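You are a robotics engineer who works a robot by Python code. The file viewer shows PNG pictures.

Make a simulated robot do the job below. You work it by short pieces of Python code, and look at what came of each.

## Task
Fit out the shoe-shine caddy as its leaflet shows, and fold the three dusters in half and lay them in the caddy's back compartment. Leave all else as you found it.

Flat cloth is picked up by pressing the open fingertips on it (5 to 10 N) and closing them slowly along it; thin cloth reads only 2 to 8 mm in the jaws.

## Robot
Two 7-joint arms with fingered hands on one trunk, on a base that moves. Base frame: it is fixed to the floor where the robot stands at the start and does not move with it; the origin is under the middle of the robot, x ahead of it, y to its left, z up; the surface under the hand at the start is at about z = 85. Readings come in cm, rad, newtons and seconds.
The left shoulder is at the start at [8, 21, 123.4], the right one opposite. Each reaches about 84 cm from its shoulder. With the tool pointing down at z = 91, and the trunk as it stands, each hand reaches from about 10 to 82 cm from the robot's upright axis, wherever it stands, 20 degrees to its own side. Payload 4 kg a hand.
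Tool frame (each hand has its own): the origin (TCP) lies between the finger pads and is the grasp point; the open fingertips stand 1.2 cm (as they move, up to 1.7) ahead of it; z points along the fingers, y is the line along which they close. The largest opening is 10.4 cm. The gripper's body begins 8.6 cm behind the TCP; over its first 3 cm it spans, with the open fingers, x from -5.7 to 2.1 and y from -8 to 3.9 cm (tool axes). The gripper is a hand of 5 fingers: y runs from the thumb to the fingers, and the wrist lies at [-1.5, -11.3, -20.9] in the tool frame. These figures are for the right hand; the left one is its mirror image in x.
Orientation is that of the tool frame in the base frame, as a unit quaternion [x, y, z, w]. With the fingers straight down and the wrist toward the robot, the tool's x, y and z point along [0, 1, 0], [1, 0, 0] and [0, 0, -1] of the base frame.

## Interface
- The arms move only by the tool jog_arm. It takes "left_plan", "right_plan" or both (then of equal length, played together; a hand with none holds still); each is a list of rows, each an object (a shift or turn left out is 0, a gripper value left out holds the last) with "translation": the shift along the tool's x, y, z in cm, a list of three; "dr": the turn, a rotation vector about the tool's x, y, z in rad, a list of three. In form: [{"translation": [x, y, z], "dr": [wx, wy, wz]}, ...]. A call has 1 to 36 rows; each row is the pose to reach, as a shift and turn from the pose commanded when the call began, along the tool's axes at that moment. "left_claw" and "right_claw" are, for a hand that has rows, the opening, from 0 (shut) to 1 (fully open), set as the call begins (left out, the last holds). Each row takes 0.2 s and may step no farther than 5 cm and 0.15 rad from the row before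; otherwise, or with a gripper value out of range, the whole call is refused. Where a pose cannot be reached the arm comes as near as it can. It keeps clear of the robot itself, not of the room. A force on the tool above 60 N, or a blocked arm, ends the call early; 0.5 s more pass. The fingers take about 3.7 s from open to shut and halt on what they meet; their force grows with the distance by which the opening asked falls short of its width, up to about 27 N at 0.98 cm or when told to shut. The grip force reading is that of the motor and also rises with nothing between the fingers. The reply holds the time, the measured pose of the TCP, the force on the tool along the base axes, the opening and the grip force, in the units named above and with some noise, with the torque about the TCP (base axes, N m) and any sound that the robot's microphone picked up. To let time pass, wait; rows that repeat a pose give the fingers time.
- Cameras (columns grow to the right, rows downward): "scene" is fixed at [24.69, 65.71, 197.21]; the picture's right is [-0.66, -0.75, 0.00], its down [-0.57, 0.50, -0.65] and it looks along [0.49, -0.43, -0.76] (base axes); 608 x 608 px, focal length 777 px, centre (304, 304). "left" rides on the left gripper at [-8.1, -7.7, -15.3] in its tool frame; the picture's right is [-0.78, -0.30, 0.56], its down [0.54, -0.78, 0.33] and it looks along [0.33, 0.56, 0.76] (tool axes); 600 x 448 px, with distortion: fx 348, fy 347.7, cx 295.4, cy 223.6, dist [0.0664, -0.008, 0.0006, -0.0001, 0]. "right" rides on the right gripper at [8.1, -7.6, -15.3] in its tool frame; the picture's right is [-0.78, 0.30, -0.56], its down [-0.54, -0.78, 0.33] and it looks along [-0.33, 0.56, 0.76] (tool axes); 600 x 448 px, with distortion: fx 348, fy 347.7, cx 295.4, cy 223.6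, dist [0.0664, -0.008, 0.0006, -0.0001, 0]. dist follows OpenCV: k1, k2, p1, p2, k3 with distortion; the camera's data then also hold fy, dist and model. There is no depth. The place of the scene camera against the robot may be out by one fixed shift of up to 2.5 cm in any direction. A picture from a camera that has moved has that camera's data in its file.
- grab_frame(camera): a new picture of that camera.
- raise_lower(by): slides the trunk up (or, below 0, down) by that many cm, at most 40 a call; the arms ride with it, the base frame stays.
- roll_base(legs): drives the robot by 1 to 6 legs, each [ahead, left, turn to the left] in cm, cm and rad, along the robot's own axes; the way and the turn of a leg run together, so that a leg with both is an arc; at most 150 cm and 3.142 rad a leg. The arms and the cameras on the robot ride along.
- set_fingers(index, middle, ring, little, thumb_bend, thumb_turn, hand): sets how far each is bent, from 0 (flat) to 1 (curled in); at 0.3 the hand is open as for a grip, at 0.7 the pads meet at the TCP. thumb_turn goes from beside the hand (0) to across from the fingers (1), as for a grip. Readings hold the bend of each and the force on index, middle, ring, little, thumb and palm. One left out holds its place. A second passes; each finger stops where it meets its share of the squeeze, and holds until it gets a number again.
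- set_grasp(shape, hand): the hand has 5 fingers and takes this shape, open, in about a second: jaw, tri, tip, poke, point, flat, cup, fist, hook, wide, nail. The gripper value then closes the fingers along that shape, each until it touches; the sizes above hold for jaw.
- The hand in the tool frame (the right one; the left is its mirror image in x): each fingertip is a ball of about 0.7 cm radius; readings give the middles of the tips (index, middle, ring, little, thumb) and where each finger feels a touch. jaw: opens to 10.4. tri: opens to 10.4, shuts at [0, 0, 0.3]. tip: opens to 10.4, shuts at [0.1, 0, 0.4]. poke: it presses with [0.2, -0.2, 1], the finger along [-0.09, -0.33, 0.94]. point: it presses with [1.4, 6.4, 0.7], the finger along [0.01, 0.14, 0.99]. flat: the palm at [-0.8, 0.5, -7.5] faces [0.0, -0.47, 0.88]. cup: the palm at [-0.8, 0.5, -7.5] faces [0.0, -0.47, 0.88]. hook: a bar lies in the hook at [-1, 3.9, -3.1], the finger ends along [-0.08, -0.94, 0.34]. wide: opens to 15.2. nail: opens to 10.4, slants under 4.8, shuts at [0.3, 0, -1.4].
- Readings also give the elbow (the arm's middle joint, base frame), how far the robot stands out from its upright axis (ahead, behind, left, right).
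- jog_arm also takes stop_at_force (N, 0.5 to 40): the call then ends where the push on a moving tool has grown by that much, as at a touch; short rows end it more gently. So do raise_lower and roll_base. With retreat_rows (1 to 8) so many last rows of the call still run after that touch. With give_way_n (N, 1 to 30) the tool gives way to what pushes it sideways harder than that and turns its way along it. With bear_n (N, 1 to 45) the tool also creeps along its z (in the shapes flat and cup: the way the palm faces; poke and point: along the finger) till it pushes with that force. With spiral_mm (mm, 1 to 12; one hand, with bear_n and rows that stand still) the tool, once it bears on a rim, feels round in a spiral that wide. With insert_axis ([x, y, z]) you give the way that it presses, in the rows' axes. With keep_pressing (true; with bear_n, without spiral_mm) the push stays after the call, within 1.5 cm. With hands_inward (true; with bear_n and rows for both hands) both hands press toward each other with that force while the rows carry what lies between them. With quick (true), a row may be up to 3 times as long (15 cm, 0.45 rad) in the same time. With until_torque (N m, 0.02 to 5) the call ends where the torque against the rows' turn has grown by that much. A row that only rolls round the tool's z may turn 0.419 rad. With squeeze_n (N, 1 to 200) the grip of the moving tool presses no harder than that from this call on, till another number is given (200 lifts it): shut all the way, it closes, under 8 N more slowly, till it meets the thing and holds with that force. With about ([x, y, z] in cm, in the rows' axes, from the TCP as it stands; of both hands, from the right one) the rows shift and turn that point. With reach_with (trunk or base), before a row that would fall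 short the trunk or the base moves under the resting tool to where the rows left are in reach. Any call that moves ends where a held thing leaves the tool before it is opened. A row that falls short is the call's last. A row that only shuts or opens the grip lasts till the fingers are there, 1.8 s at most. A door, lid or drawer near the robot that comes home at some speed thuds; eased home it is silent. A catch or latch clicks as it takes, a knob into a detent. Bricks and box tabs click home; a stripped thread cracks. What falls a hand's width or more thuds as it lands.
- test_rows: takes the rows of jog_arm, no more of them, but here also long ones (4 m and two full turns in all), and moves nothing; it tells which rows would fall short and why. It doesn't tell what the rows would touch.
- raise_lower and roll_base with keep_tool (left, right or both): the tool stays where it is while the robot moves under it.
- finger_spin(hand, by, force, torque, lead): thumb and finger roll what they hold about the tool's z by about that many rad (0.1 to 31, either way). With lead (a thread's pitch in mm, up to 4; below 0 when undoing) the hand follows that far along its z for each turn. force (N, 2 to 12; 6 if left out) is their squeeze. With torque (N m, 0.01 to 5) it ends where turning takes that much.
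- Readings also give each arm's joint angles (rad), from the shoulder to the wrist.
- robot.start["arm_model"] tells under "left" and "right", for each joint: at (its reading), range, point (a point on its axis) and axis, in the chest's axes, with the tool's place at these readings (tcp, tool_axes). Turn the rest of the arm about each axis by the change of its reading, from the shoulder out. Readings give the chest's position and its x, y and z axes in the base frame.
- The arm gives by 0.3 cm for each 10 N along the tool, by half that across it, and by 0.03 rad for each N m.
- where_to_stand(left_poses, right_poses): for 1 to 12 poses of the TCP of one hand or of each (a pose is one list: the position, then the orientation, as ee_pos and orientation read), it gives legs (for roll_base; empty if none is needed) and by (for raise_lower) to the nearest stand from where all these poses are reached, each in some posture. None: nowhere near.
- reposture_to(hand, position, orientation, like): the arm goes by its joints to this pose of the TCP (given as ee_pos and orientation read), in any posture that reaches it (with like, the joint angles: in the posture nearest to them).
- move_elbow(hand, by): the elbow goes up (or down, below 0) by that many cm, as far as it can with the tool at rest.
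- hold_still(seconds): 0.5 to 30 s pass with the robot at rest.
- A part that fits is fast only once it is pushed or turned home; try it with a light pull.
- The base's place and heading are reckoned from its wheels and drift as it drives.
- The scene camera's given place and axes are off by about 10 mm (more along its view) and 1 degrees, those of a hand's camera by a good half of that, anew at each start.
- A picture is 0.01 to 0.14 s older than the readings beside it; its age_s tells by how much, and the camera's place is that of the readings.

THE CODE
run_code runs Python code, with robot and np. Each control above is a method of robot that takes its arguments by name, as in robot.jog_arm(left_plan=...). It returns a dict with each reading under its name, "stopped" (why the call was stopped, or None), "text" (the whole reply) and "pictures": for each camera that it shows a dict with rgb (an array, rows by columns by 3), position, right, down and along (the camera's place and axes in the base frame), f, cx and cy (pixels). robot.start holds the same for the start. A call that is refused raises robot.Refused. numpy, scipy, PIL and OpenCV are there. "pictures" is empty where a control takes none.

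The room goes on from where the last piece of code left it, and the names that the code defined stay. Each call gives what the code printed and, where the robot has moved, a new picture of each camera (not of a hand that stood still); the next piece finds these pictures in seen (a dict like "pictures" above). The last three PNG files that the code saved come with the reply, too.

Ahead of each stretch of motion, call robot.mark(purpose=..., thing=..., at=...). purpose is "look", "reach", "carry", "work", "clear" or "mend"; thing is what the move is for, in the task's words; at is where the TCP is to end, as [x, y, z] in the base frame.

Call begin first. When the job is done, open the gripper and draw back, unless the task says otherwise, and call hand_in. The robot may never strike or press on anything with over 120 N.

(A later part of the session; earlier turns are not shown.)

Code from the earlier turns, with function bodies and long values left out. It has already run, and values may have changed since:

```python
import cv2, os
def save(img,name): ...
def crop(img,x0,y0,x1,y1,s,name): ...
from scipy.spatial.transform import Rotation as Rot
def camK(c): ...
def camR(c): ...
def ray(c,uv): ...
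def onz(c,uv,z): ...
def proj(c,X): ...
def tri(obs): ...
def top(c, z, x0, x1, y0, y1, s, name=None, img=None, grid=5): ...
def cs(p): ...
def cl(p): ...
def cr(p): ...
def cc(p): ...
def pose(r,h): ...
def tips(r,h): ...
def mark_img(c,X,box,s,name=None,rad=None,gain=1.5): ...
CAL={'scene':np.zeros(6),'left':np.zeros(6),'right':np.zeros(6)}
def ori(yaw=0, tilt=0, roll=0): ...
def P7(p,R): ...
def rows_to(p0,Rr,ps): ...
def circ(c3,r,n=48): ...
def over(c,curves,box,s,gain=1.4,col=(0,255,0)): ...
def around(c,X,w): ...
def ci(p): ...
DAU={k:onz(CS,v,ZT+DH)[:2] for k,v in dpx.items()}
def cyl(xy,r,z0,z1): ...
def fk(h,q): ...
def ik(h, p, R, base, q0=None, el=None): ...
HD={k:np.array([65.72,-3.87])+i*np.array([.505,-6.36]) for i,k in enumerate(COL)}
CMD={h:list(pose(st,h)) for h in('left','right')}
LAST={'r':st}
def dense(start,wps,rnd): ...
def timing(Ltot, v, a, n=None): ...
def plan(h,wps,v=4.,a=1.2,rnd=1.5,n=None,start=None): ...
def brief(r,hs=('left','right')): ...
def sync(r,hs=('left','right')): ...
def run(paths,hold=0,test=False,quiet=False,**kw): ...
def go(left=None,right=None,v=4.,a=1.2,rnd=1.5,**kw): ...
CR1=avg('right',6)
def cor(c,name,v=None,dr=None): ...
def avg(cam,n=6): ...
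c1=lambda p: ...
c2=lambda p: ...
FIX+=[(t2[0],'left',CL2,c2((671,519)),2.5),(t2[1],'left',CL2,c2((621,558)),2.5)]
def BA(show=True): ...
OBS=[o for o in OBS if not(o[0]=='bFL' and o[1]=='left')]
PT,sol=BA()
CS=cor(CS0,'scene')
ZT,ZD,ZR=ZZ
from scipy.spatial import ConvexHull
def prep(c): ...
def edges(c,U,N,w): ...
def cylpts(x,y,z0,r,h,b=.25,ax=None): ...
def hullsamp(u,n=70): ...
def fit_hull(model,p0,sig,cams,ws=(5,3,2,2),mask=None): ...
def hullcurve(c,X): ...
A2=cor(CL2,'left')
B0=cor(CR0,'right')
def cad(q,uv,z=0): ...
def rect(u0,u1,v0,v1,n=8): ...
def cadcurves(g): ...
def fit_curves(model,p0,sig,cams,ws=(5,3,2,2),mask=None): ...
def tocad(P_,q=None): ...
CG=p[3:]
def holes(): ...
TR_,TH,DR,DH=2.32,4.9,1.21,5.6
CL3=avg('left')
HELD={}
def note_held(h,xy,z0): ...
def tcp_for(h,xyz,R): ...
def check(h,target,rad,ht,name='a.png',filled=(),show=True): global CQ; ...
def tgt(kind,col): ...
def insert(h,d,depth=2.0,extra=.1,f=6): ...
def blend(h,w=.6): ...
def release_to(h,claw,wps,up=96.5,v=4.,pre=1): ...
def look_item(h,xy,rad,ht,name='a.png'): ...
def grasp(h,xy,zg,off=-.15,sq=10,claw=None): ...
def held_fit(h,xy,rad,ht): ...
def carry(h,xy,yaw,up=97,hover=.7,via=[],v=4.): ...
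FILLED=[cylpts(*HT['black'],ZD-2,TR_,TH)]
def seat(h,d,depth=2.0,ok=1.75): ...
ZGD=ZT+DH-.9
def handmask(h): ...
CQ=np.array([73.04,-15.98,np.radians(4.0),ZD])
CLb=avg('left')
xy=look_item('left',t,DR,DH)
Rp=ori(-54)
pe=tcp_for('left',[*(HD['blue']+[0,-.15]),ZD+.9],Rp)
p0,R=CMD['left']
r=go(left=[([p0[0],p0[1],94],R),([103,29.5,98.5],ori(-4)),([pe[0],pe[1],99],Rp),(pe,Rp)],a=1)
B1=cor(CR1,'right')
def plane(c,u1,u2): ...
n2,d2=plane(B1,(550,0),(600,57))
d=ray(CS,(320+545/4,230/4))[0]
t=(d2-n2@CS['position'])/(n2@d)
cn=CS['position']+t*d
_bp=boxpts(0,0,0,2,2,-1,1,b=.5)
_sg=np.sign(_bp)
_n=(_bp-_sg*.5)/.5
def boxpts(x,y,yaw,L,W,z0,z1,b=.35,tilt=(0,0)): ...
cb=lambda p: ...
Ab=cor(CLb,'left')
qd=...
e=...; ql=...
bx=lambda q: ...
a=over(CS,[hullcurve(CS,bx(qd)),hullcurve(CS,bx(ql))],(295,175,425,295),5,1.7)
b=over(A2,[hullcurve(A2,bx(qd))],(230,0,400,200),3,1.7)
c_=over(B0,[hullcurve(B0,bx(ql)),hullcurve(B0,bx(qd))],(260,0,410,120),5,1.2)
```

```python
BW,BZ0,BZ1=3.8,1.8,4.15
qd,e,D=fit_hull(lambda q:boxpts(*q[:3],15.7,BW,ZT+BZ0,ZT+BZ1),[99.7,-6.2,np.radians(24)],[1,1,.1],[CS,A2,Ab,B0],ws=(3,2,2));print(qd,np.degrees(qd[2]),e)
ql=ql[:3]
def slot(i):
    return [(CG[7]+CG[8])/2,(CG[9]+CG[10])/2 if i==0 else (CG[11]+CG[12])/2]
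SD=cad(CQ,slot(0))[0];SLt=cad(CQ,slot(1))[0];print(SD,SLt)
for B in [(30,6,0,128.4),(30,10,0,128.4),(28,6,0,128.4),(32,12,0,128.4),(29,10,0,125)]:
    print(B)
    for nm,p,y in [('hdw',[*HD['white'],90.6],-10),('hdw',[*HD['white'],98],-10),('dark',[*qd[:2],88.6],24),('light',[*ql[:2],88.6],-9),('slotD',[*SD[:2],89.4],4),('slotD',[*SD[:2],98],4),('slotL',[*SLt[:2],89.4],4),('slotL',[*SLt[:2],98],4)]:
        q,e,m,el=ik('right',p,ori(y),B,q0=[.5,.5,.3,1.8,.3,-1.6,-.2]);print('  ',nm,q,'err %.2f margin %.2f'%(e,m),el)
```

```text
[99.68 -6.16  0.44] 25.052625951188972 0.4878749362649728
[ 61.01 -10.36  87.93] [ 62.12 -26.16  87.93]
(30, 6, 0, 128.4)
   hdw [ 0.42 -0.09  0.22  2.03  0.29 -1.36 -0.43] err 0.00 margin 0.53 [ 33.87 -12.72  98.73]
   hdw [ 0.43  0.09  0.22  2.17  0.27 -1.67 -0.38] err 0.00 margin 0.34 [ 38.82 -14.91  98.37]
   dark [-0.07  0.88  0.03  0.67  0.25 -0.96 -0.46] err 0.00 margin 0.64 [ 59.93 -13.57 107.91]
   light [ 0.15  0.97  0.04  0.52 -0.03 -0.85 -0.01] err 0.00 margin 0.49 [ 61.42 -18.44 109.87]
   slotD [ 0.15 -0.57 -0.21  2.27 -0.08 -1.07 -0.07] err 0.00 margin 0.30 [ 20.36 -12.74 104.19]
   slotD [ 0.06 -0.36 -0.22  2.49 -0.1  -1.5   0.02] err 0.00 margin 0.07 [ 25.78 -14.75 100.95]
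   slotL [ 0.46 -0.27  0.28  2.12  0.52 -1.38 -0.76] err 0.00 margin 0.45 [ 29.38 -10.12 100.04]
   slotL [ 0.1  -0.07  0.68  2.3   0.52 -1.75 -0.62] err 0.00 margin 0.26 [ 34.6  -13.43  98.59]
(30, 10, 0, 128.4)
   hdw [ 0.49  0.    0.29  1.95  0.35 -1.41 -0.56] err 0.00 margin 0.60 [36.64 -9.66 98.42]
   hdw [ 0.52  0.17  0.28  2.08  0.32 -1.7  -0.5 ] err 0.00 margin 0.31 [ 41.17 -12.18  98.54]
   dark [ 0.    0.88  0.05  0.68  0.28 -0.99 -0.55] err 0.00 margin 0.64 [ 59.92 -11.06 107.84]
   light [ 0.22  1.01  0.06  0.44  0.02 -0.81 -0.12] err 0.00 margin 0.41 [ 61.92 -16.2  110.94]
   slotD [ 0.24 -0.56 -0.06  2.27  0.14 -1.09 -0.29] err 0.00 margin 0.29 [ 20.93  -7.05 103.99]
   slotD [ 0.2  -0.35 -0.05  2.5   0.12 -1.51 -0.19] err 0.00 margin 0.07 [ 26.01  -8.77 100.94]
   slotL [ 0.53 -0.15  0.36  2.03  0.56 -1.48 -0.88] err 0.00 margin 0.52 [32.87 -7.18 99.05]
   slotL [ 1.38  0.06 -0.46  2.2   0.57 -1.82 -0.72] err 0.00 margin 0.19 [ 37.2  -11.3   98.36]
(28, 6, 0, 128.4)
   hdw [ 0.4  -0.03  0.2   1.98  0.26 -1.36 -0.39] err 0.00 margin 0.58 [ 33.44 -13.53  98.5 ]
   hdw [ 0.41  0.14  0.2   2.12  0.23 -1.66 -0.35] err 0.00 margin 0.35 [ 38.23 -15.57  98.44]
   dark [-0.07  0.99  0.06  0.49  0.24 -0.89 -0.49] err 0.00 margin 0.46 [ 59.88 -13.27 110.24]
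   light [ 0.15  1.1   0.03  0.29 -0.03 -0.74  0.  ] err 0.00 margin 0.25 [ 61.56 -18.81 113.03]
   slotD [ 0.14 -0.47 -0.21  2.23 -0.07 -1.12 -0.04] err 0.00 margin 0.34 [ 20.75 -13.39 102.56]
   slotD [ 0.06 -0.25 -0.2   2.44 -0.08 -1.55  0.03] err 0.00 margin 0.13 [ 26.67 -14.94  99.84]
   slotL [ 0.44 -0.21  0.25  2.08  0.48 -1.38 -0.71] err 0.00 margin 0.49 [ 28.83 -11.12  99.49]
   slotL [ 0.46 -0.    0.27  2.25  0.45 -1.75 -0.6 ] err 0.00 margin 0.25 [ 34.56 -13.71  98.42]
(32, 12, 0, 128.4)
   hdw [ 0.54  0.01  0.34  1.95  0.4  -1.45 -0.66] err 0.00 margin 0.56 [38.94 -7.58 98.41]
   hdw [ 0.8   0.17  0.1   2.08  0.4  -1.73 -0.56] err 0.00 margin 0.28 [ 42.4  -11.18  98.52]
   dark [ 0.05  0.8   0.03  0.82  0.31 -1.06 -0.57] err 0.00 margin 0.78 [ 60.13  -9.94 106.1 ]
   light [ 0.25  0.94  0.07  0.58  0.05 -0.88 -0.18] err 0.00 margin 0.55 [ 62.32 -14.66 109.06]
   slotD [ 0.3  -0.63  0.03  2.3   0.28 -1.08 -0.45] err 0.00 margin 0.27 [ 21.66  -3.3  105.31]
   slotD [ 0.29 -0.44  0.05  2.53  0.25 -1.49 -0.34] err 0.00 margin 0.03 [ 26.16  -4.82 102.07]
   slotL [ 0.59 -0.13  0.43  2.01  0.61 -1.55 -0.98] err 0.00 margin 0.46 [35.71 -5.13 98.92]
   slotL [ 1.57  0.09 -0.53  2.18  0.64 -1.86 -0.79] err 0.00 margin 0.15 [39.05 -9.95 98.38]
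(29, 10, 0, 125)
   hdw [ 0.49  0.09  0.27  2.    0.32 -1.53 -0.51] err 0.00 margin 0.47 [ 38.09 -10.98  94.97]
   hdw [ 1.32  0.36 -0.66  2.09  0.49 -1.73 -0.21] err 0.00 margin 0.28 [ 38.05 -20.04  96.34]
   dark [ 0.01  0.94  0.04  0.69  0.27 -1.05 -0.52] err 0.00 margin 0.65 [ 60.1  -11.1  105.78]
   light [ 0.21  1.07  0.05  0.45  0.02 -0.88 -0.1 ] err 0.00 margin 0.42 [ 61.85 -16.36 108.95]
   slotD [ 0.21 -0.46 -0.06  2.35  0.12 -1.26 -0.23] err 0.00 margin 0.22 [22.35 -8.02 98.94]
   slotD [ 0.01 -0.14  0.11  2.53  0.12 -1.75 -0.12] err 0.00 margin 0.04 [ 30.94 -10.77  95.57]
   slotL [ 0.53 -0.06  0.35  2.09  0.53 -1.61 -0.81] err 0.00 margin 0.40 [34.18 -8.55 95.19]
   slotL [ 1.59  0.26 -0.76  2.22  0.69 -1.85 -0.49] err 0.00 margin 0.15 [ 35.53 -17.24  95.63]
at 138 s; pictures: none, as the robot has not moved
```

```python
t=DAU['white']
robot.mark(purpose='reach',thing='white dauber',at=[*map(float,t),float(ZGD)])
r=robot.set_grasp(shape='tri',hand='right');LAST['r']=r
blend('left');blend('right')
p0,R=CMD['left'];Rg=ori(-14)
pr_=plan('right',[([87,-27,101],Rg),([t[0],t[1],97],Rg),([*t,93.5],Rg)],v=4,a=1,rnd=2)
pr_=[tuple(CMD['right'])]*4+pr_
pl_=plan('left',[([p0[0],p0[1],98],R),([80,22,103],ori(-20))],v=4,a=1.1)
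pl_=[(p0,R)]+pl_;pl_+=[pl_[-1]]*(len(pr_)-len(pl_))
t_=run({'left':pl_,'right':pr_},test=True);assert 'every row' in t_['text']
r=run({'left':pl_,'right':pr_},left_claw=.33,right_claw=.38);blend('left');blend('right')
print(r['right_fingertips'])
CR2=avg('right');c=cor(CR2,'right')
xy=look_item('right',t,DR,DH)
save(over(c,[x for x in tips(r,'right')]+[PT['lf'],hullcurve(c,boxpts(*ql,9.7,BW,ZT+BZ0,ZT+BZ1)),hullcurve(c,cylpts(*t,ZT,DR,DH))],(0,0,600,448),2.4,1.2),'b.png')
```

```text
26 rows: every row is in reach
left fingertips at the last pose, as now bent (base frame): [[80.9, 20.6, 102.6], [81.8, 22.1, 102.6], [80.3, 24.5, 109.5], [80.6, 25.6, 110.0], [78.2, 22.6, 102.7]]
right fingertips at the last pose, as now bent (base frame): [[123.2, -28.0, 93.5], [122.9, -29.7, 93.4], [116.0, -29.6, 99.1], [115.5, -30.8, 99.3], [111.7, -26.0, 93.5]]
t 146.7 stopped None base [43.8, 2.69, -0.012] chest z 128.36 | 
  left [ 79.94  21.95 103.02] dcmd [-0.06 -0.05  0.02] [-0.16  0.03  0.3 ] F [-1.9, 0.6, -0.7] w 3.33 g 0.1 ff [0.0, 0.0, 0.0, 0.1, 0.0, 0.0] elb [53.0, 50.4, 114.3] q [ 1.46  1.08 -1.64  2.38  0.84 -1.32  0.54]
  right [117.41 -27.41  93.72] dcmd [ 0.1  -0.03  0.22] [-0.02 -0.16 -0.13] F [1.6, -0.1, 1.3] w 3.98 g 0.0 ff [0.0, 0.1, 0.1, 0.0, 0.1, 0.0] elb [75.8, -24.8, 112.4] q [ 0.23  1.07 -0.34  0.54  0.17 -0.95  0.23]
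  >> ["left joints allow a turn about the tool's z of: [3.84, -0.873]", "right joints allow a turn about the tool's z of: [0.698, -0.698]"]
[[0.88, 2.72, 0.44], [-0.9, 2.71, 0.38], [-2.48, -0.72, -5.47], [-3.75, -0.82, -6.14], [0.01, -2.77, 0.33]]
item [117.56 -27.19] map [117.31 -27.38] e 0.53 n 70
at 147 s; pictures: scene, right, left, a.png, b.png
```

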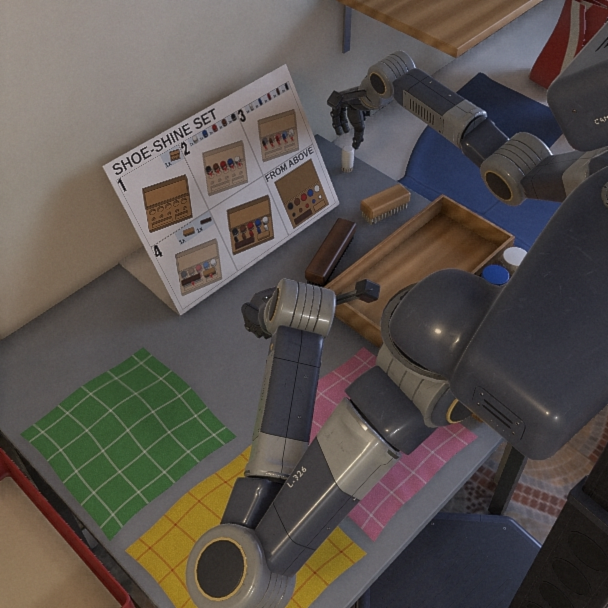

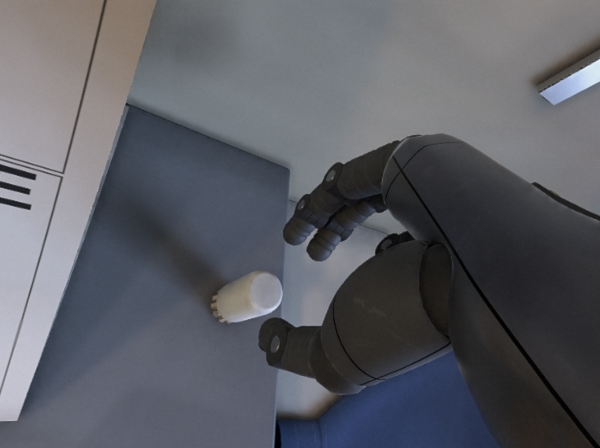

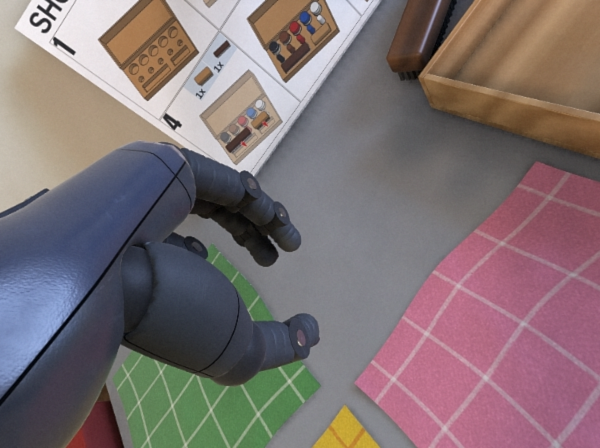

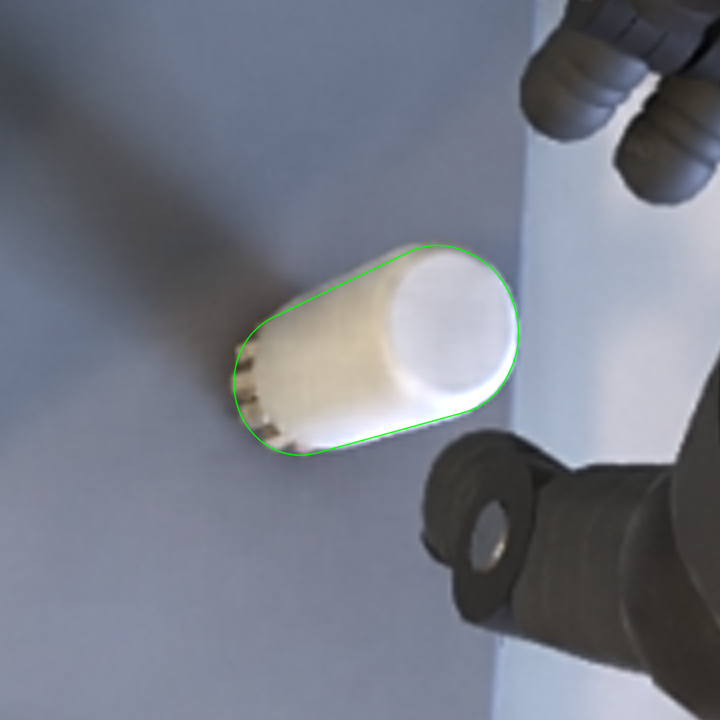

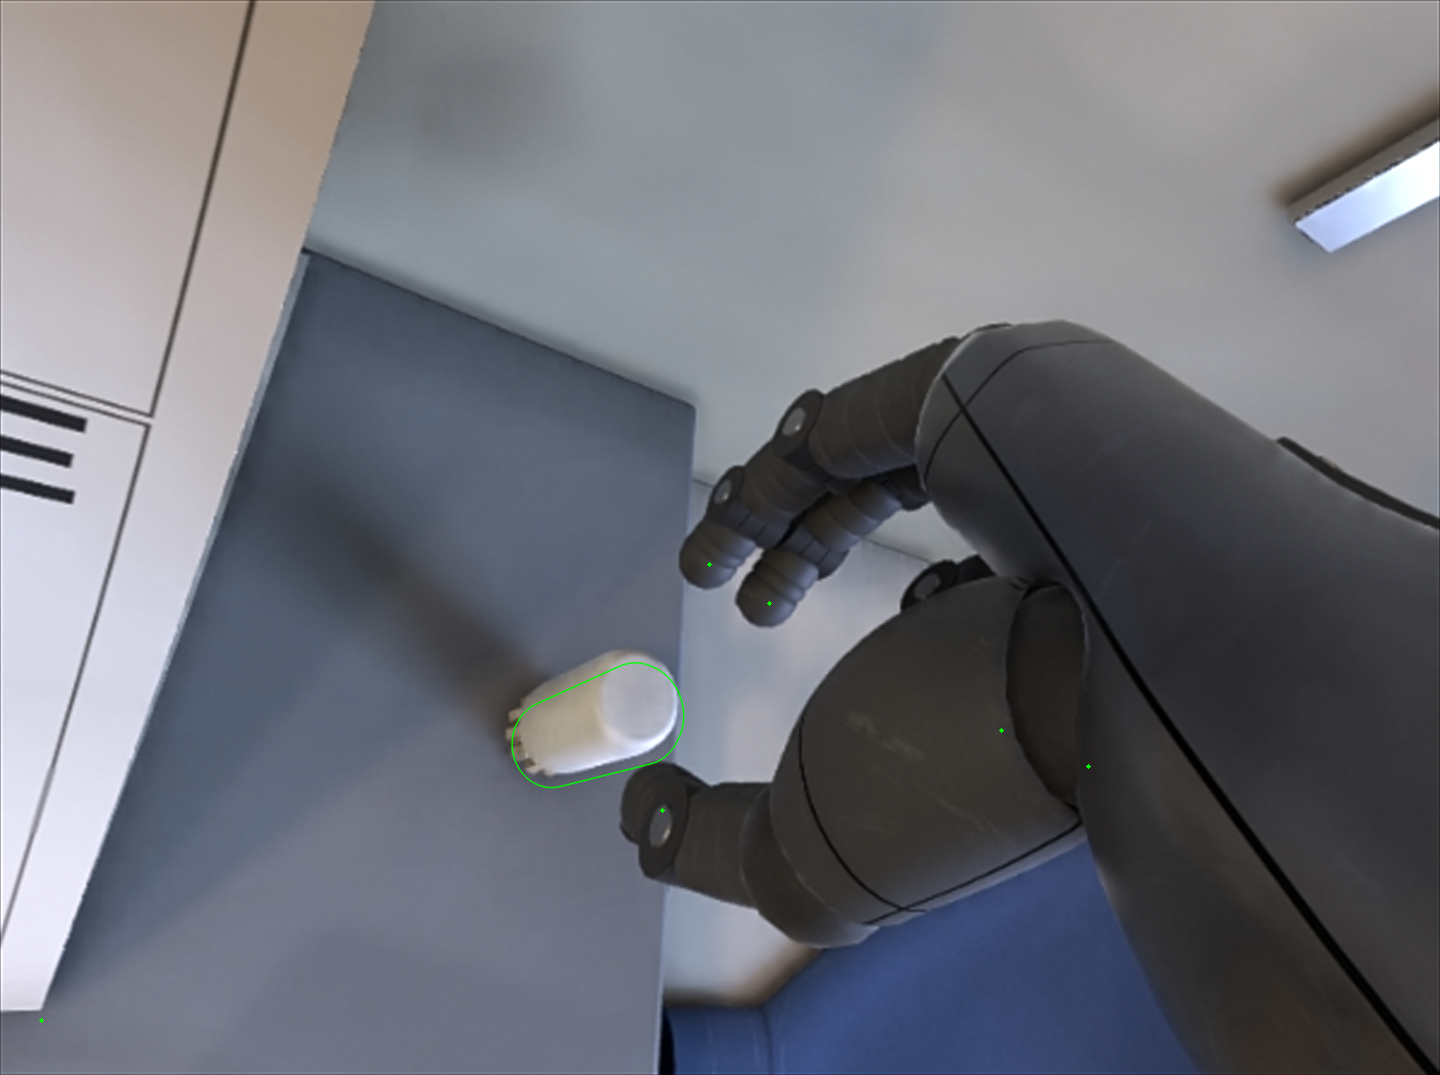

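```python
t2=tips(LAST['r'],'right')
FIX+=[(t2[0],'right',CR2,c2((709,560)),1.5),(t2[1],'right',CR2,c2((766,597)),1.5)]
OBS+=[('lf','right',CR2,c2((44,1009))),('dW','right',CR2,c2((641,703)))]
calL=CAL['left'].copy()
PT,sol=BA();print(PT['dW'],PT['lf']);CAL['left']=calL
xy=look_item('right',DAU['white'],DR,DH)
robot.mark(purpose='reach',thing='white dauber',at=[*map(float,xy),float(ZGD)])
r=grasp('right',xy,ZGD,off=-.05,sq=8);held_fit('right',xy,DR,DH)
c=cor(avg('right',3),'right');p,R=pose(r,'right');b=p+R@HELD['right']
save(over(c,[hullcurve(c,cylpts(*b,DR,DH))],(180,180,400,400),4,1.3),'b.png')
```

```text
scene [0.34 0.94 2.37] [-0.86 -0.49  0.39]
left [0.44 0.44 0.15] [0.27 0.29 0.27]
right [0.14 0.38 0.89] [-0.28 -0.64  0.05]
drift 0 [0.12 0.04] -0.3443784229613167
z [85.13 87.87 89.93] rms 0.4840707325155796
[117.45 -27.41  90.57] [110.35 -18.35  85.39]
item [117.49 -27.24] map [117.31 -27.38] e 0.55 n 70
t 149.8 stopped None base [43.8, 2.69, -0.012] chest z 128.36 | 
  right [117.61 -27.27  90.  ] dcmd [ 0.07 -0.02  0.13] [-0.08  0.03 -0.05] F [0.2, -0.4, 1.7] w 1.9 g 5.8 ff [1.3, 4.1, 0.0, 0.1, 5.1, 0.0] elb [75.9, -24.2, 112.4] q [ 0.2   1.07 -0.34  0.41  0.16 -0.83  0.23]
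  >> ["right joints allow a turn about the tool's z of: [0.524, -0.524]"]
[[0.92, 1.49, 0.37], [-0.76, 1.66, 0.39], [-2.42, -0.75, -5.99], [-3.56, -0.81, -6.59], [0.11, -1.8, 0.37]]
in hand [117.53 -27.21] e 0.29 n 43
held [ 0.05 -0.1   4.83]
at 150 s; pictures: scene, right, a.png, b.png
```

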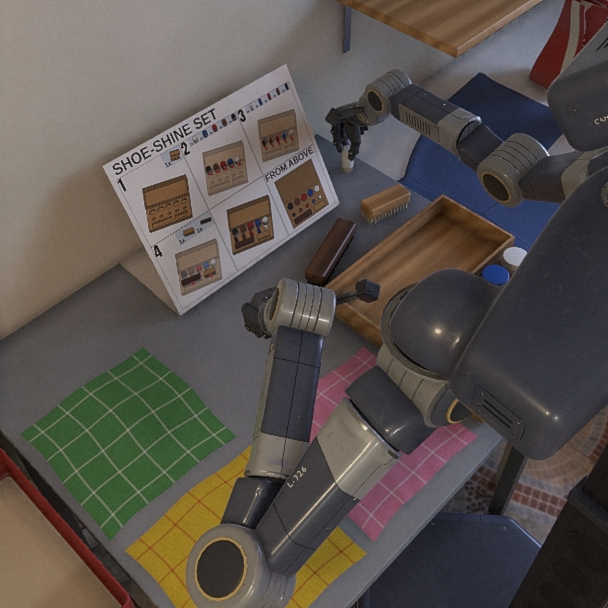

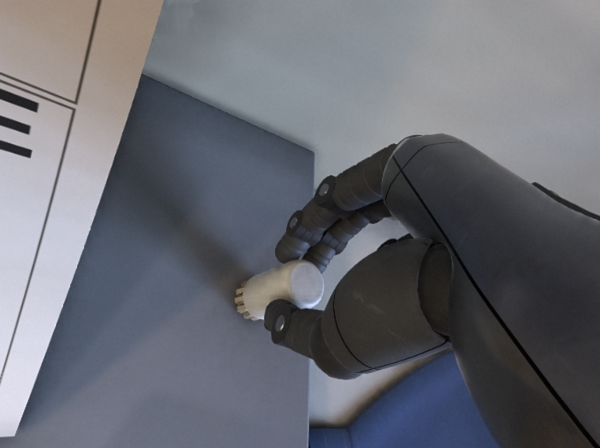

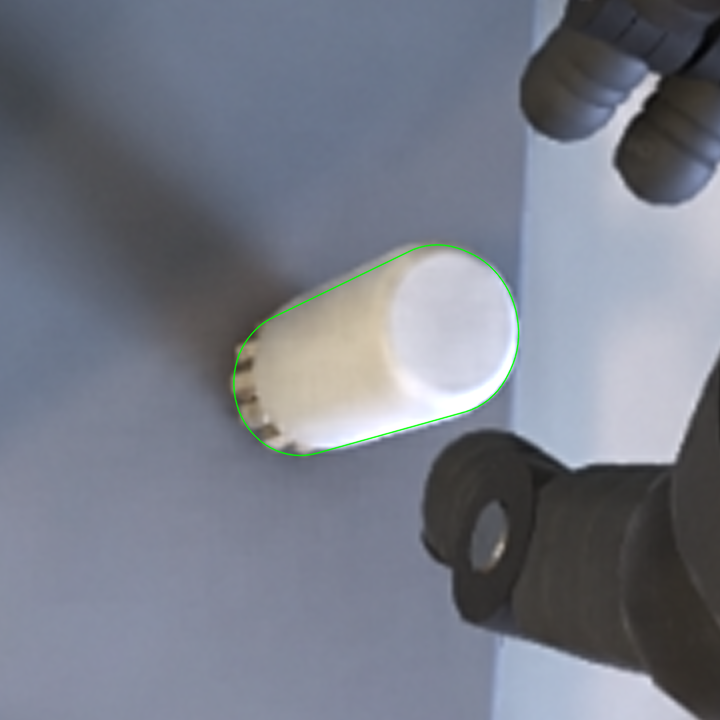

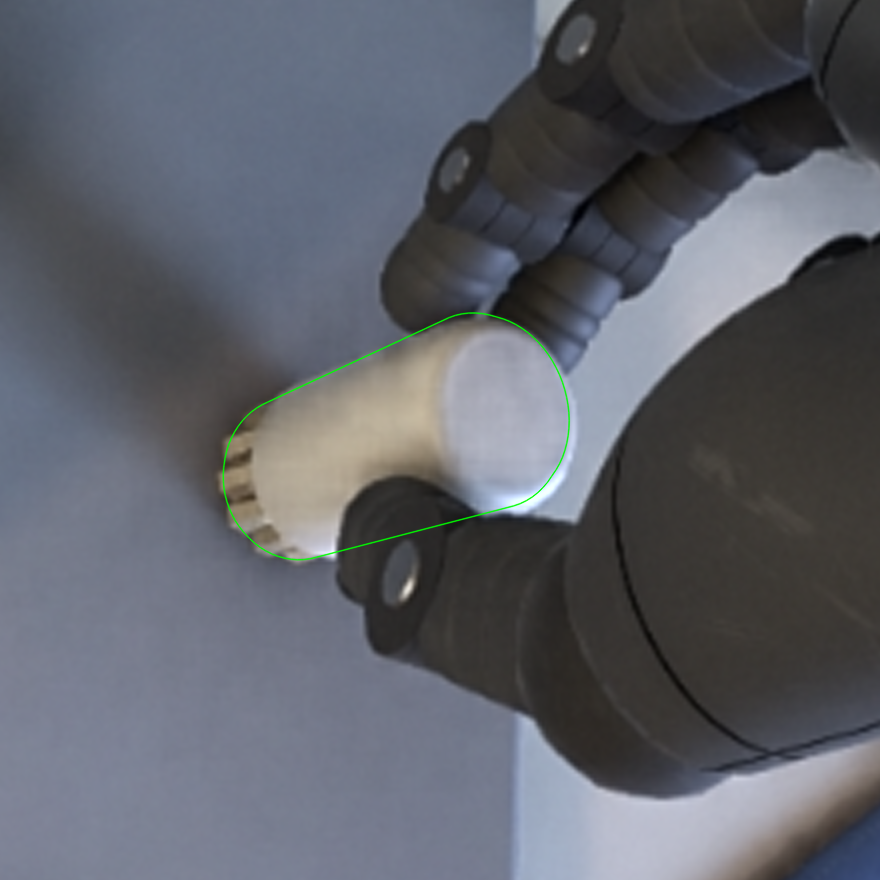

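```python
robot.mark(purpose='carry',thing='white dauber',at=[*map(float,HD['white']),90.8])
p0,R=CMD['right']
r=go(right=[([p0[0],p0[1],94.5],R),([111,-27.5,99],ori(-18))],a=1)
assert r['right_width']>1.4
r=robot.roll_base(legs=[[-15,4,0]]);sync(r);brief(r);LAST['r']=r
CR3=avg('right');CL4=avg('left')
Rp=ori(-28);pe=tcp_for('right',[*(HD['white']+[0,-.1]),ZD+1.],Rp)
kw=dict(right=[([pe[0],pe[1],99],Rp),(pe,Rp)],a=1)
t_=go(test=True,**kw);assert 'every row' in t_['text']
r=go(**kw);blend('right')
d,k=check('right',tgt('dau','white'),DR,DH,filled=FILLED,show=False)
c=cor(avg('right'),'right');p,R=pose(r,'right');b=p+R@HELD['right']
save(over(c,[cad(k,x) for x in cadcurves(CG)]+[hullcurve(c,cylpts(*(cad(k,tgt('dau','white'))[0,:2]-d),b[2],DR,DH))],(0,0,450,448),2.6,1.3),'a.png')
```

```text
t 151.8 stopped None base [43.8, 2.69, -0.012] chest z 128.36 | 
  right [110.9  -27.55  99.03] dcmd [-0.1  -0.05  0.03] [ 0.32 -0.05  0.34] F [1.3, -2.4, 0.0] w 1.71 g 5.4 ff [1.0, 5.0, 0.1, 0.0, 5.6, 0.0] elb [71.8, -25.9, 107.9] q [ 0.32  0.89 -0.34  1.08  0.1  -1.3   0.29]
  >> ["right joints allow a turn about the tool's z of: [1.222, -1.396]"]
t 153.8 stopped None base [28.66, 7.19, -0.003] chest z 128.36 | 
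  left [ 65.    26.2  103.02] dcmd [0. 0. 0.] [0. 0. 0.] F [-0.6, 0.2, -0.8] w 3.33 g 0.1 ff [0.1, 0.1, 0.0, 0.0, 0.0, 0.0] elb [38.0, 54.5, 114.3] q [ 1.45  1.08 -1.64  2.38  0.84 -1.31  0.53]
  right [ 96.23 -23.16  99.03] dcmd [0. 0. 0.] [0. 0. 0.] F [0.9, -2.4, -0.7] w 1.9 g 6.3 ff [1.4, 5.2, 0.1, 0.0, 6.2, 0.1] elb [57.1, -21.7, 107.9] q [ 0.32  0.88 -0.34  1.08  0.09 -1.3   0.3 ]
13 rows: every row is in reach
right fingertips at the last pose, as now bent (base frame): [[69.1, -29.3, 93.4], [68.5, -30.9, 93.3], [66.0, -31.4, 100.3], [65.3, -32.4, 100.7], [65.8, -28.5, 93.4]]
t 156.7 stopped None base [28.67, 7.18, -0.003] chest z 128.36 | 
  right [ 67.45 -29.35  93.72] dcmd [-0.02 -0.05 -0.04] [-0.    0.    0.26] F [1.1, -1.0, 1.3] w 1.79 g 7.6 ff [1.3, 6.4, 0.0, 0.1, 7.3, 0.1] elb [34.6, -12.9, 98.4] q [ 0.7  -0.01 -0.19  2.08  0.02 -1.43 -0.03]
  >> ["right joints allow a turn about the tool's z of: [1.222, -3.84]"]
Traceback (most recent call last):
  File "code46", line 12, in <module>
    d,k=check('right',tgt('dau','white'),DR,DH,filled=FILLED,show=False)
        ~~~~~^^^^^^^^^^^^^^^^^^^^^^^^^^^^^^^^^^^^^^^^^^^^^^^^^^^^^^^^^^^
  File "code19", line 16, in check
    X=cylpts(q[0],q[1],b[2],rad,ht,ax=q[2:4]);hulls=[proj(c,hullcurve(c,Y)).astype(np.float32) for Y in [X]+list(filled)]
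                                                            ~~~~~~~~~^^^^^
  File "code17", line 39, in hullcurve
    return X[np.r_[ConvexHull(proj(c,X)).vertices,ConvexHull(proj(c,X)).vertices[:1]]]
                   ~~~~~~~~~~^^^^^^^^^^^
scipy.spatial._qhull.QhullError: QH6421 qhull internal error (qh_maxsimplex): qh.MAXwidth required for qh_maxsimplex.  Used to estimate determinate

While executing:  | qhull i Qt
Options selected for Qhull 2020.2.r 2020/08/31:
  run-id 106357457  incidence  Qtriangulate  _pre-merge  _zero-centrum
  _max-width  0  Error-roundoff 8.6e-12  _one-merge 4.3e-11
  _near-inside 2.1e-10  Visible-distance 1.7e-11  U-max-coplanar 1.7e-11
  Width-outside 3.4e-11  _wide-facet 1e-10  _maxoutside 5.1e-11

A Qhull internal error has occurred.  Please send the input and output to
qhull_bug@qhull.org. If you can duplicate the error with logging ('T4z'), please
include the log file.
at 157 s; pictures: scene, right, left
```

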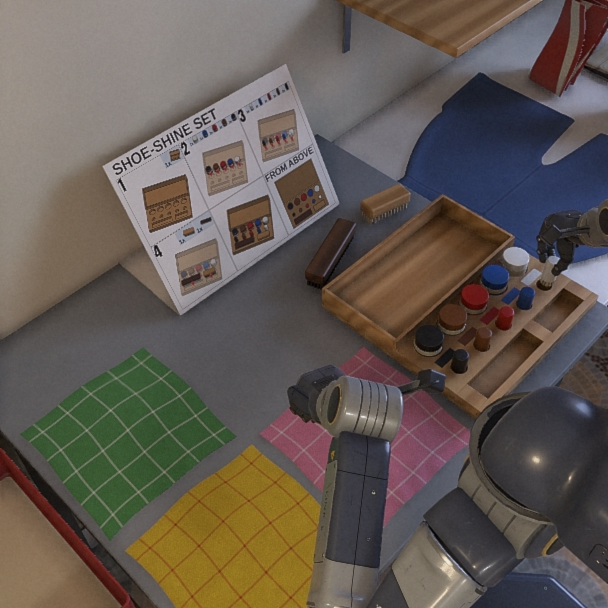

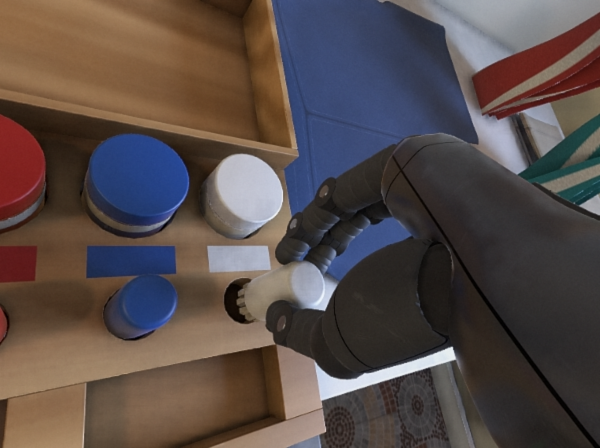

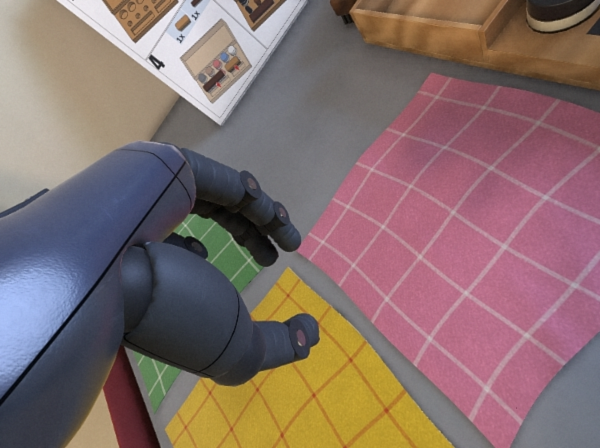

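```python
def visible(c,Y): return proj(c,Y).min()>-5e3
def check(h,target,rad,ht,name='a.png',filled=(),show=True):
    c=cor(avg(h),h);p,R=pose(LAST['r'],h);b=p+R@HELD[h];hm=handmask(h)
    q,e,D=fit_hull(lambda q:cylpts(q[0],q[1],b[2],rad,ht,ax=q[2:4]),[b[0],b[1],0,0],[.5,.5,.01,.01],[c],mask=hm)
    X=cylpts(q[0],q[1],b[2],rad,ht,ax=q[2:4]);hulls=[proj(c,hullcurve(c,Y)).astype(np.float32) for Y in [X]+list(filled) if visible(c,Y)]
    mk=lambda U:hm(U)|np.array([any(cv2.pointPolygonTest(H_,(float(a),float(b_)),True)>-4 for H_ in hulls) for a,b_ in U])
    k,e2,D2=fit_curves(lambda k:[cad(k,x) for x in cadcurves(CG)],CQ,[.7,.7,.02,.1],[c],ws=(10,6,3,2,2),mask=mk)
    t=cad(k,target)[0]
    print('thing',q[:2],'tilt',np.degrees(q[2:4]),'expected',b,'e',round(e,2),'| caddy',k[[0,1,3]],round(np.degrees(k[2]),2),'was',CQ[[0,1,3]],round(np.degrees(CQ[2]),2),'e',round(e2,2),'n',D2[0][3].sum())
    d=t[:2]-q[:2];print('shift needed',d)
    if show: save(over(c,[hullcurve(c,X)]+[cad(k,x) for x in cadcurves(CG)],(150,0,600,448) if h=='left' else (0,0,450,448),2.6,1.3),name)
    return d,k
d,k=check('right',tgt('dau','white'),DR,DH,filled=FILLED)
```

```text
thing [ 67.23 -29.35] tilt [0.32 2.12] expected [ 67.38 -29.26  88.89] e 0.28 | caddy [ 73.07 -16.14  87.88] 4.32 was [ 73.04 -15.98  87.93] 4.0 e 0.25 n 105
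shift needed [0.28 0.05]
at 157 s; pictures: a.png
```

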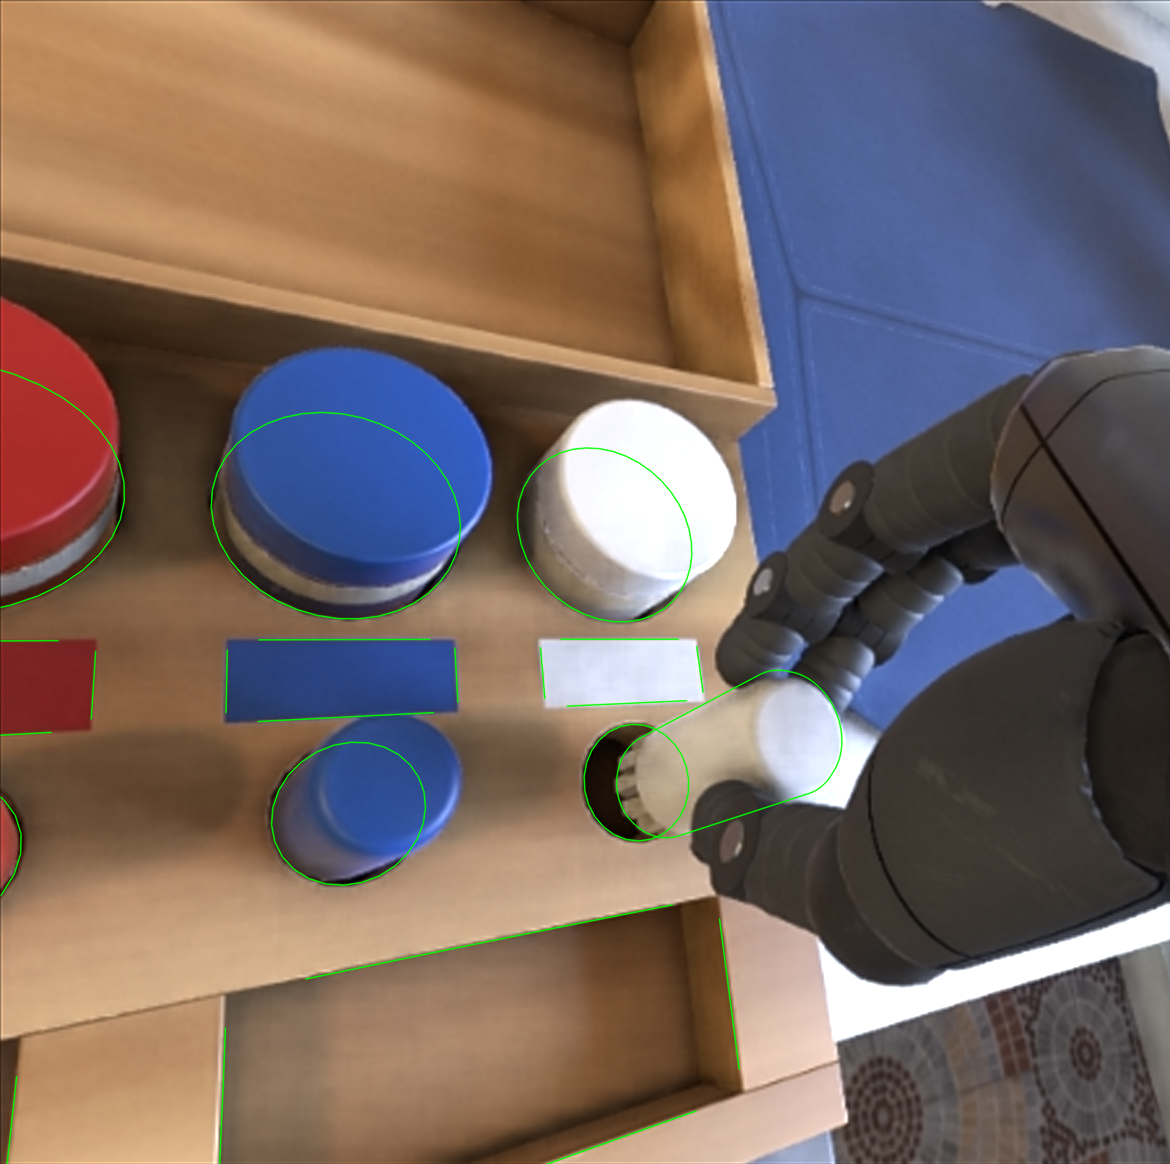

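```python
CQ=np.r_[k[:3],ZD];holes()
seat('right',[.24,.03])
FILLED.append(cylpts(*HD['white'],ZD-2,DR,DH))
ZGB=ZT+BZ1-.75
robot.mark(purpose='reach',thing='light brush',at=[*map(float,ql[:2]),float(ZGB)])
Rg=ori(np.degrees(ql[2]))
r=release_to('right',.32,[([*ql[:2],97.5],Rg),([*ql[:2],93.5],Rg)],v=4.2,up=97)
def look_brush(h,q0,L,name='a.png',z=ZT,sig=(1,1,.1),ws=(7,4,2,2)):
    c=cor(avg(h),h);m=lambda q:boxpts(*q[:3],L,BW,z+BZ0,z+BZ1)
    q,e,D=fit_hull(m,q0,sig,[c],ws=ws,mask=handmask(h));print('brush',q[:2],np.degrees(q[2]),'was',q0[:2],np.degrees(q0[2]),'e',round(e,2),'n',len(D[0][1]))
    save(over(c,[hullcurve(c,m(q))],(0,130,420,448),3,1.5),name);return q
q=look_brush('right',ql,9.7)
# finger lean, from the picture of the first grip
c=cor(CL3,'left');Rt=ori(-25);pt=np.array([84.76,7.43,88.96])
for u in [(282,214),(250,184),(304,348)]:
    d_=Rt.T@ray(c,u)[0];o_=Rt.T@(c['position']-pt);print([np.round(o_+d_*(x-o_[0])/d_[0],2) for x in ((-1.6,-1.8) if u[1]<300 else (-.9,-1.1))])
```

```text
t 158.4 stopped None base [28.67, 7.18, -0.003] chest z 128.37 | 
  right [ 67.79 -29.31  90.79] dcmd [ 0.09 -0.01  0.12] [-0.1  -0.06  0.1 ] F [0.3, 0.5, 4.7] w 1.79 g 8.1 ff [1.3, 6.1, 0.1, 0.0, 8.3, 0.0] elb [33.4, -11.9, 98.5] q [ 0.7  -0.06 -0.19  2.02  0.01 -1.31 -0.04]
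  >> ["right joints allow a turn about the tool's z of: [1.396, -3.84]"]
bottom [ 67.73 -29.23  85.96] depth 1.97
t 162.8 stopped None base [28.67, 7.18, -0.003] chest z 128.4 | 
  right [102.54 -23.88  93.42] dcmd [ 0.04 -0.1  -0.08] [ 0.25  0.06 -0.24] F [0.0, -1.5, 1.7] w 3.25 g 0.1 ff [0.0, 0.1, 0.0, 0.0, 0.1, 0.1] elb [60.9, -21.1, 112.4] q [ 0.25  1.07 -0.3   0.53  0.23 -0.93  0.06]
  >> ["right joints allow a turn about the tool's z of: [0.698, -0.524]"]
brush [102.58 -23.63] -11.295960457546359 was [102.5  -23.78] -8.682094206408587 e 0.37 n 56
[array([-1.6 ,  3.29, -0.83]), array([-1.8 ,  2.94, -1.26])]
[array([-1.6 ,  4.18, -3.2 ]), array([-1.8 ,  3.81, -3.56])]
[array([-0.9 , -3.97, -1.84]), array([-1.1 , -4.08, -2.2 ])]
at 163 s; pictures: scene, right, a.png
```

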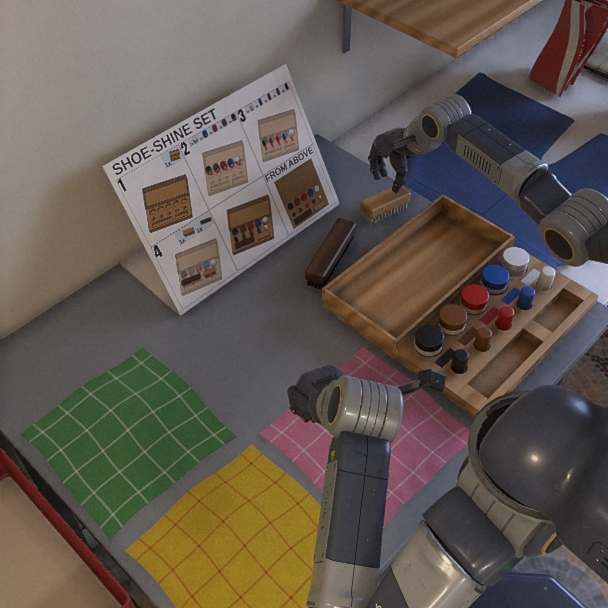

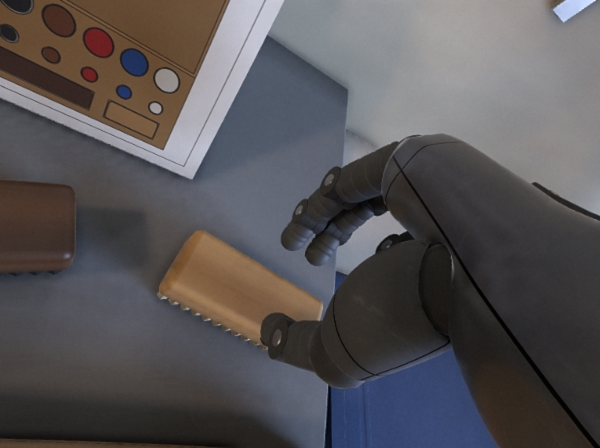

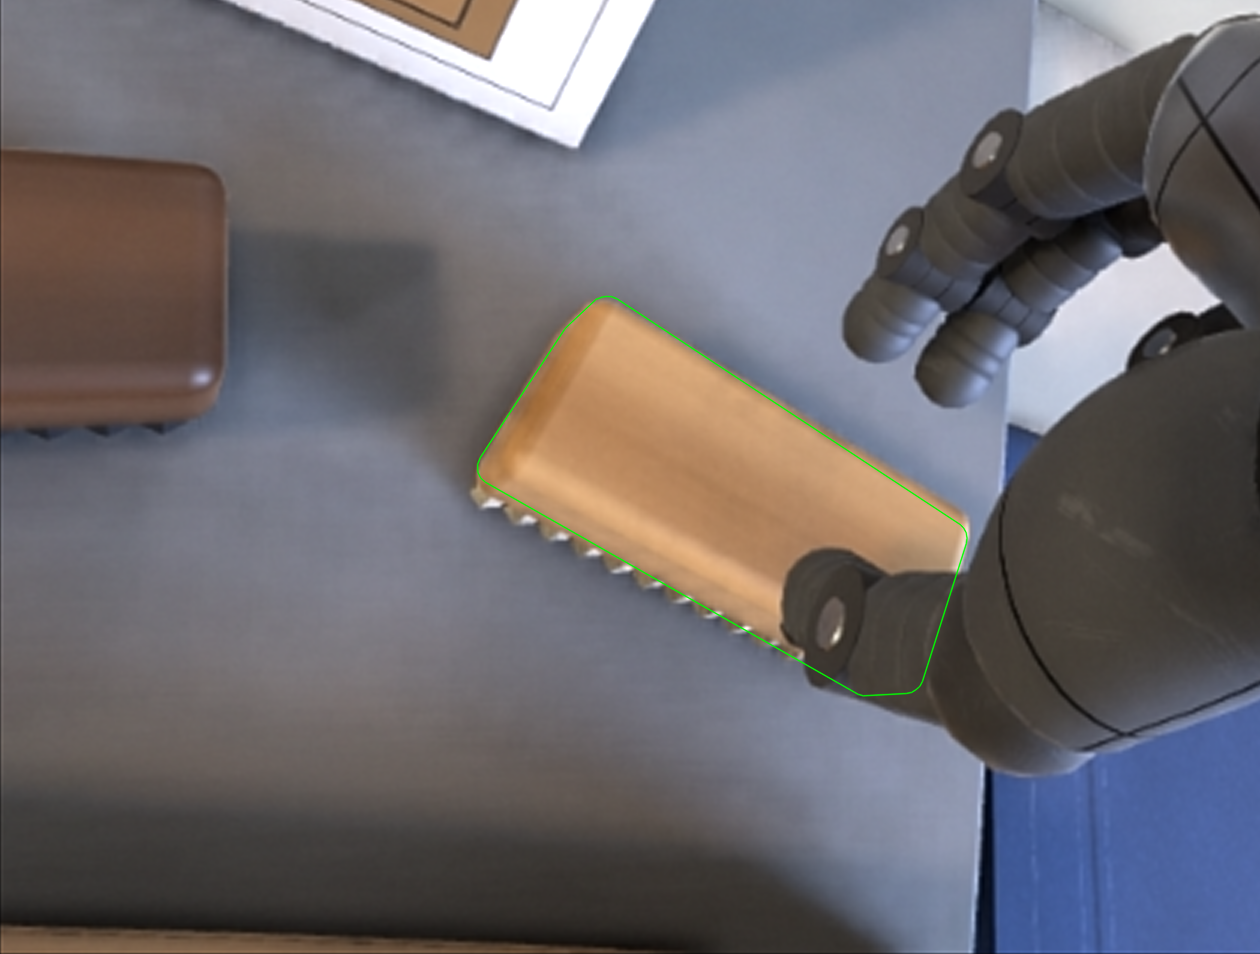

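```python
def fit_brush(c,q0,L,z,hm,free_tilt=False,ws=(6,4,2,2),sig=None):
    # use only outline points that come from the top face or the ends
    m=lambda q:boxpts(*q[:3],L,BW,z+BZ0,z+BZ1,tilt=q[3:5] if free_tilt else (0,0))
    X=m(q0);U=proj(c,X)
    loc=Rot.from_euler('z',-q0[2]).apply(X-[q0[0],q0[1],z])
    low=U[(loc[:,2]<BZ0+.45)&(loc[:,0]<0)]
    hl=low[ConvexHull(low).vertices].astype(np.float32)
    mk=lambda V:hm(V)|np.array([cv2.pointPolygonTest(hl,(float(a),float(b)),True)>-6 for a,b in V])
    q,e,D=fit_hull(m,q0,sig or [1,1,.1]+[.02]*(2*free_tilt),[c],ws=ws,mask=mk);return q,e,D,m
c=cor(avg('right'),'right')
q,e,D,m=fit_brush(c,np.array([102.6,-23.7,ql[2]]),9.7,ZT,handmask('right'));print(q,np.degrees(q[2]),e,len(D[0][1]))
save(over(c,[hullcurve(c,m(q))],(100,180,400,400),4,1.4),'a.png')
ql=q
CMDR=ori(np.degrees(q[2]))
blend('right')
t=np.array([q[0],q[1],ZGB])+CMDR[:,1]*.05
robot.mark(purpose='reach',thing='light brush',at=[*map(float,t)])
r=run({'right':plan('right',[([t[0],t[1],92.3],CMDR),(t,CMDR)],v=1.2,a=.5,rnd=.3)},right_claw=.52);blend('right')
r=run({'right':[tuple(CMD['right'])]},right_claw=0,squeeze_n=14);blend('right');print(r['right_fingertips'])
c=cor(avg('right'),'right')
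q,e,D,m=fit_brush(c,q,9.7,ZT,handmask('right'));print(q,np.degrees(q[2]),e,len(D[0][1]))
save(over(c,[hullcurve(c,m(q))],(100,180,400,400),4,1.4),'b.png')
```

```text
[102.6  -23.63  -0.18] -10.528773635167358 0.21915368828378234 36
t 164.5 stopped None base [28.67, 7.18, -0.003] chest z 128.4 | 
  right [102.71 -23.7   88.55] dcmd [ 0.06 -0.06 -0.02] [-0.18 -0.15  0.3 ] F [1.2, -1.8, 0.9] w 5.24 g 0.0 ff [0.0, 0.1, 0.1, 0.0, 0.0, 0.0] elb [61.1, -20.2, 112.3] q [ 0.22  1.07 -0.3   0.36  0.21 -0.77  0.09]
  >> ["right joints allow a turn about the tool's z of: [0.524, -0.349]"]
t 166.0 stopped None base [28.67, 7.18, -0.003] chest z 128.4 | 
  right [102.71 -23.73  88.54] dcmd [ 0.02 -0.05 -0.02] [-0.07 -0.06  0.05] F [1.4, -2.0, 1.1] w 3.44 g 13.9 ff [6.7, 6.7, 0.1, 0.1, 13.2, 0.0] elb [61.1, -20.2, 112.3] q [ 0.22  1.07 -0.3   0.36  0.21 -0.77  0.09]
  >> ["right joints allow a turn about the tool's z of: [0.524, -0.349]"]
[[0.89, 2.39, 0.33], [-0.8, 2.57, 0.44], [-2.41, -0.74, -6.03], [-3.56, -0.71, -6.66], [-0.07, -2.44, 0.3]]
[102.53 -23.57  -0.2 ] -11.587926263425357 0.280097061676555 25
at 166 s; pictures: scene, right, a.png, b.png
```

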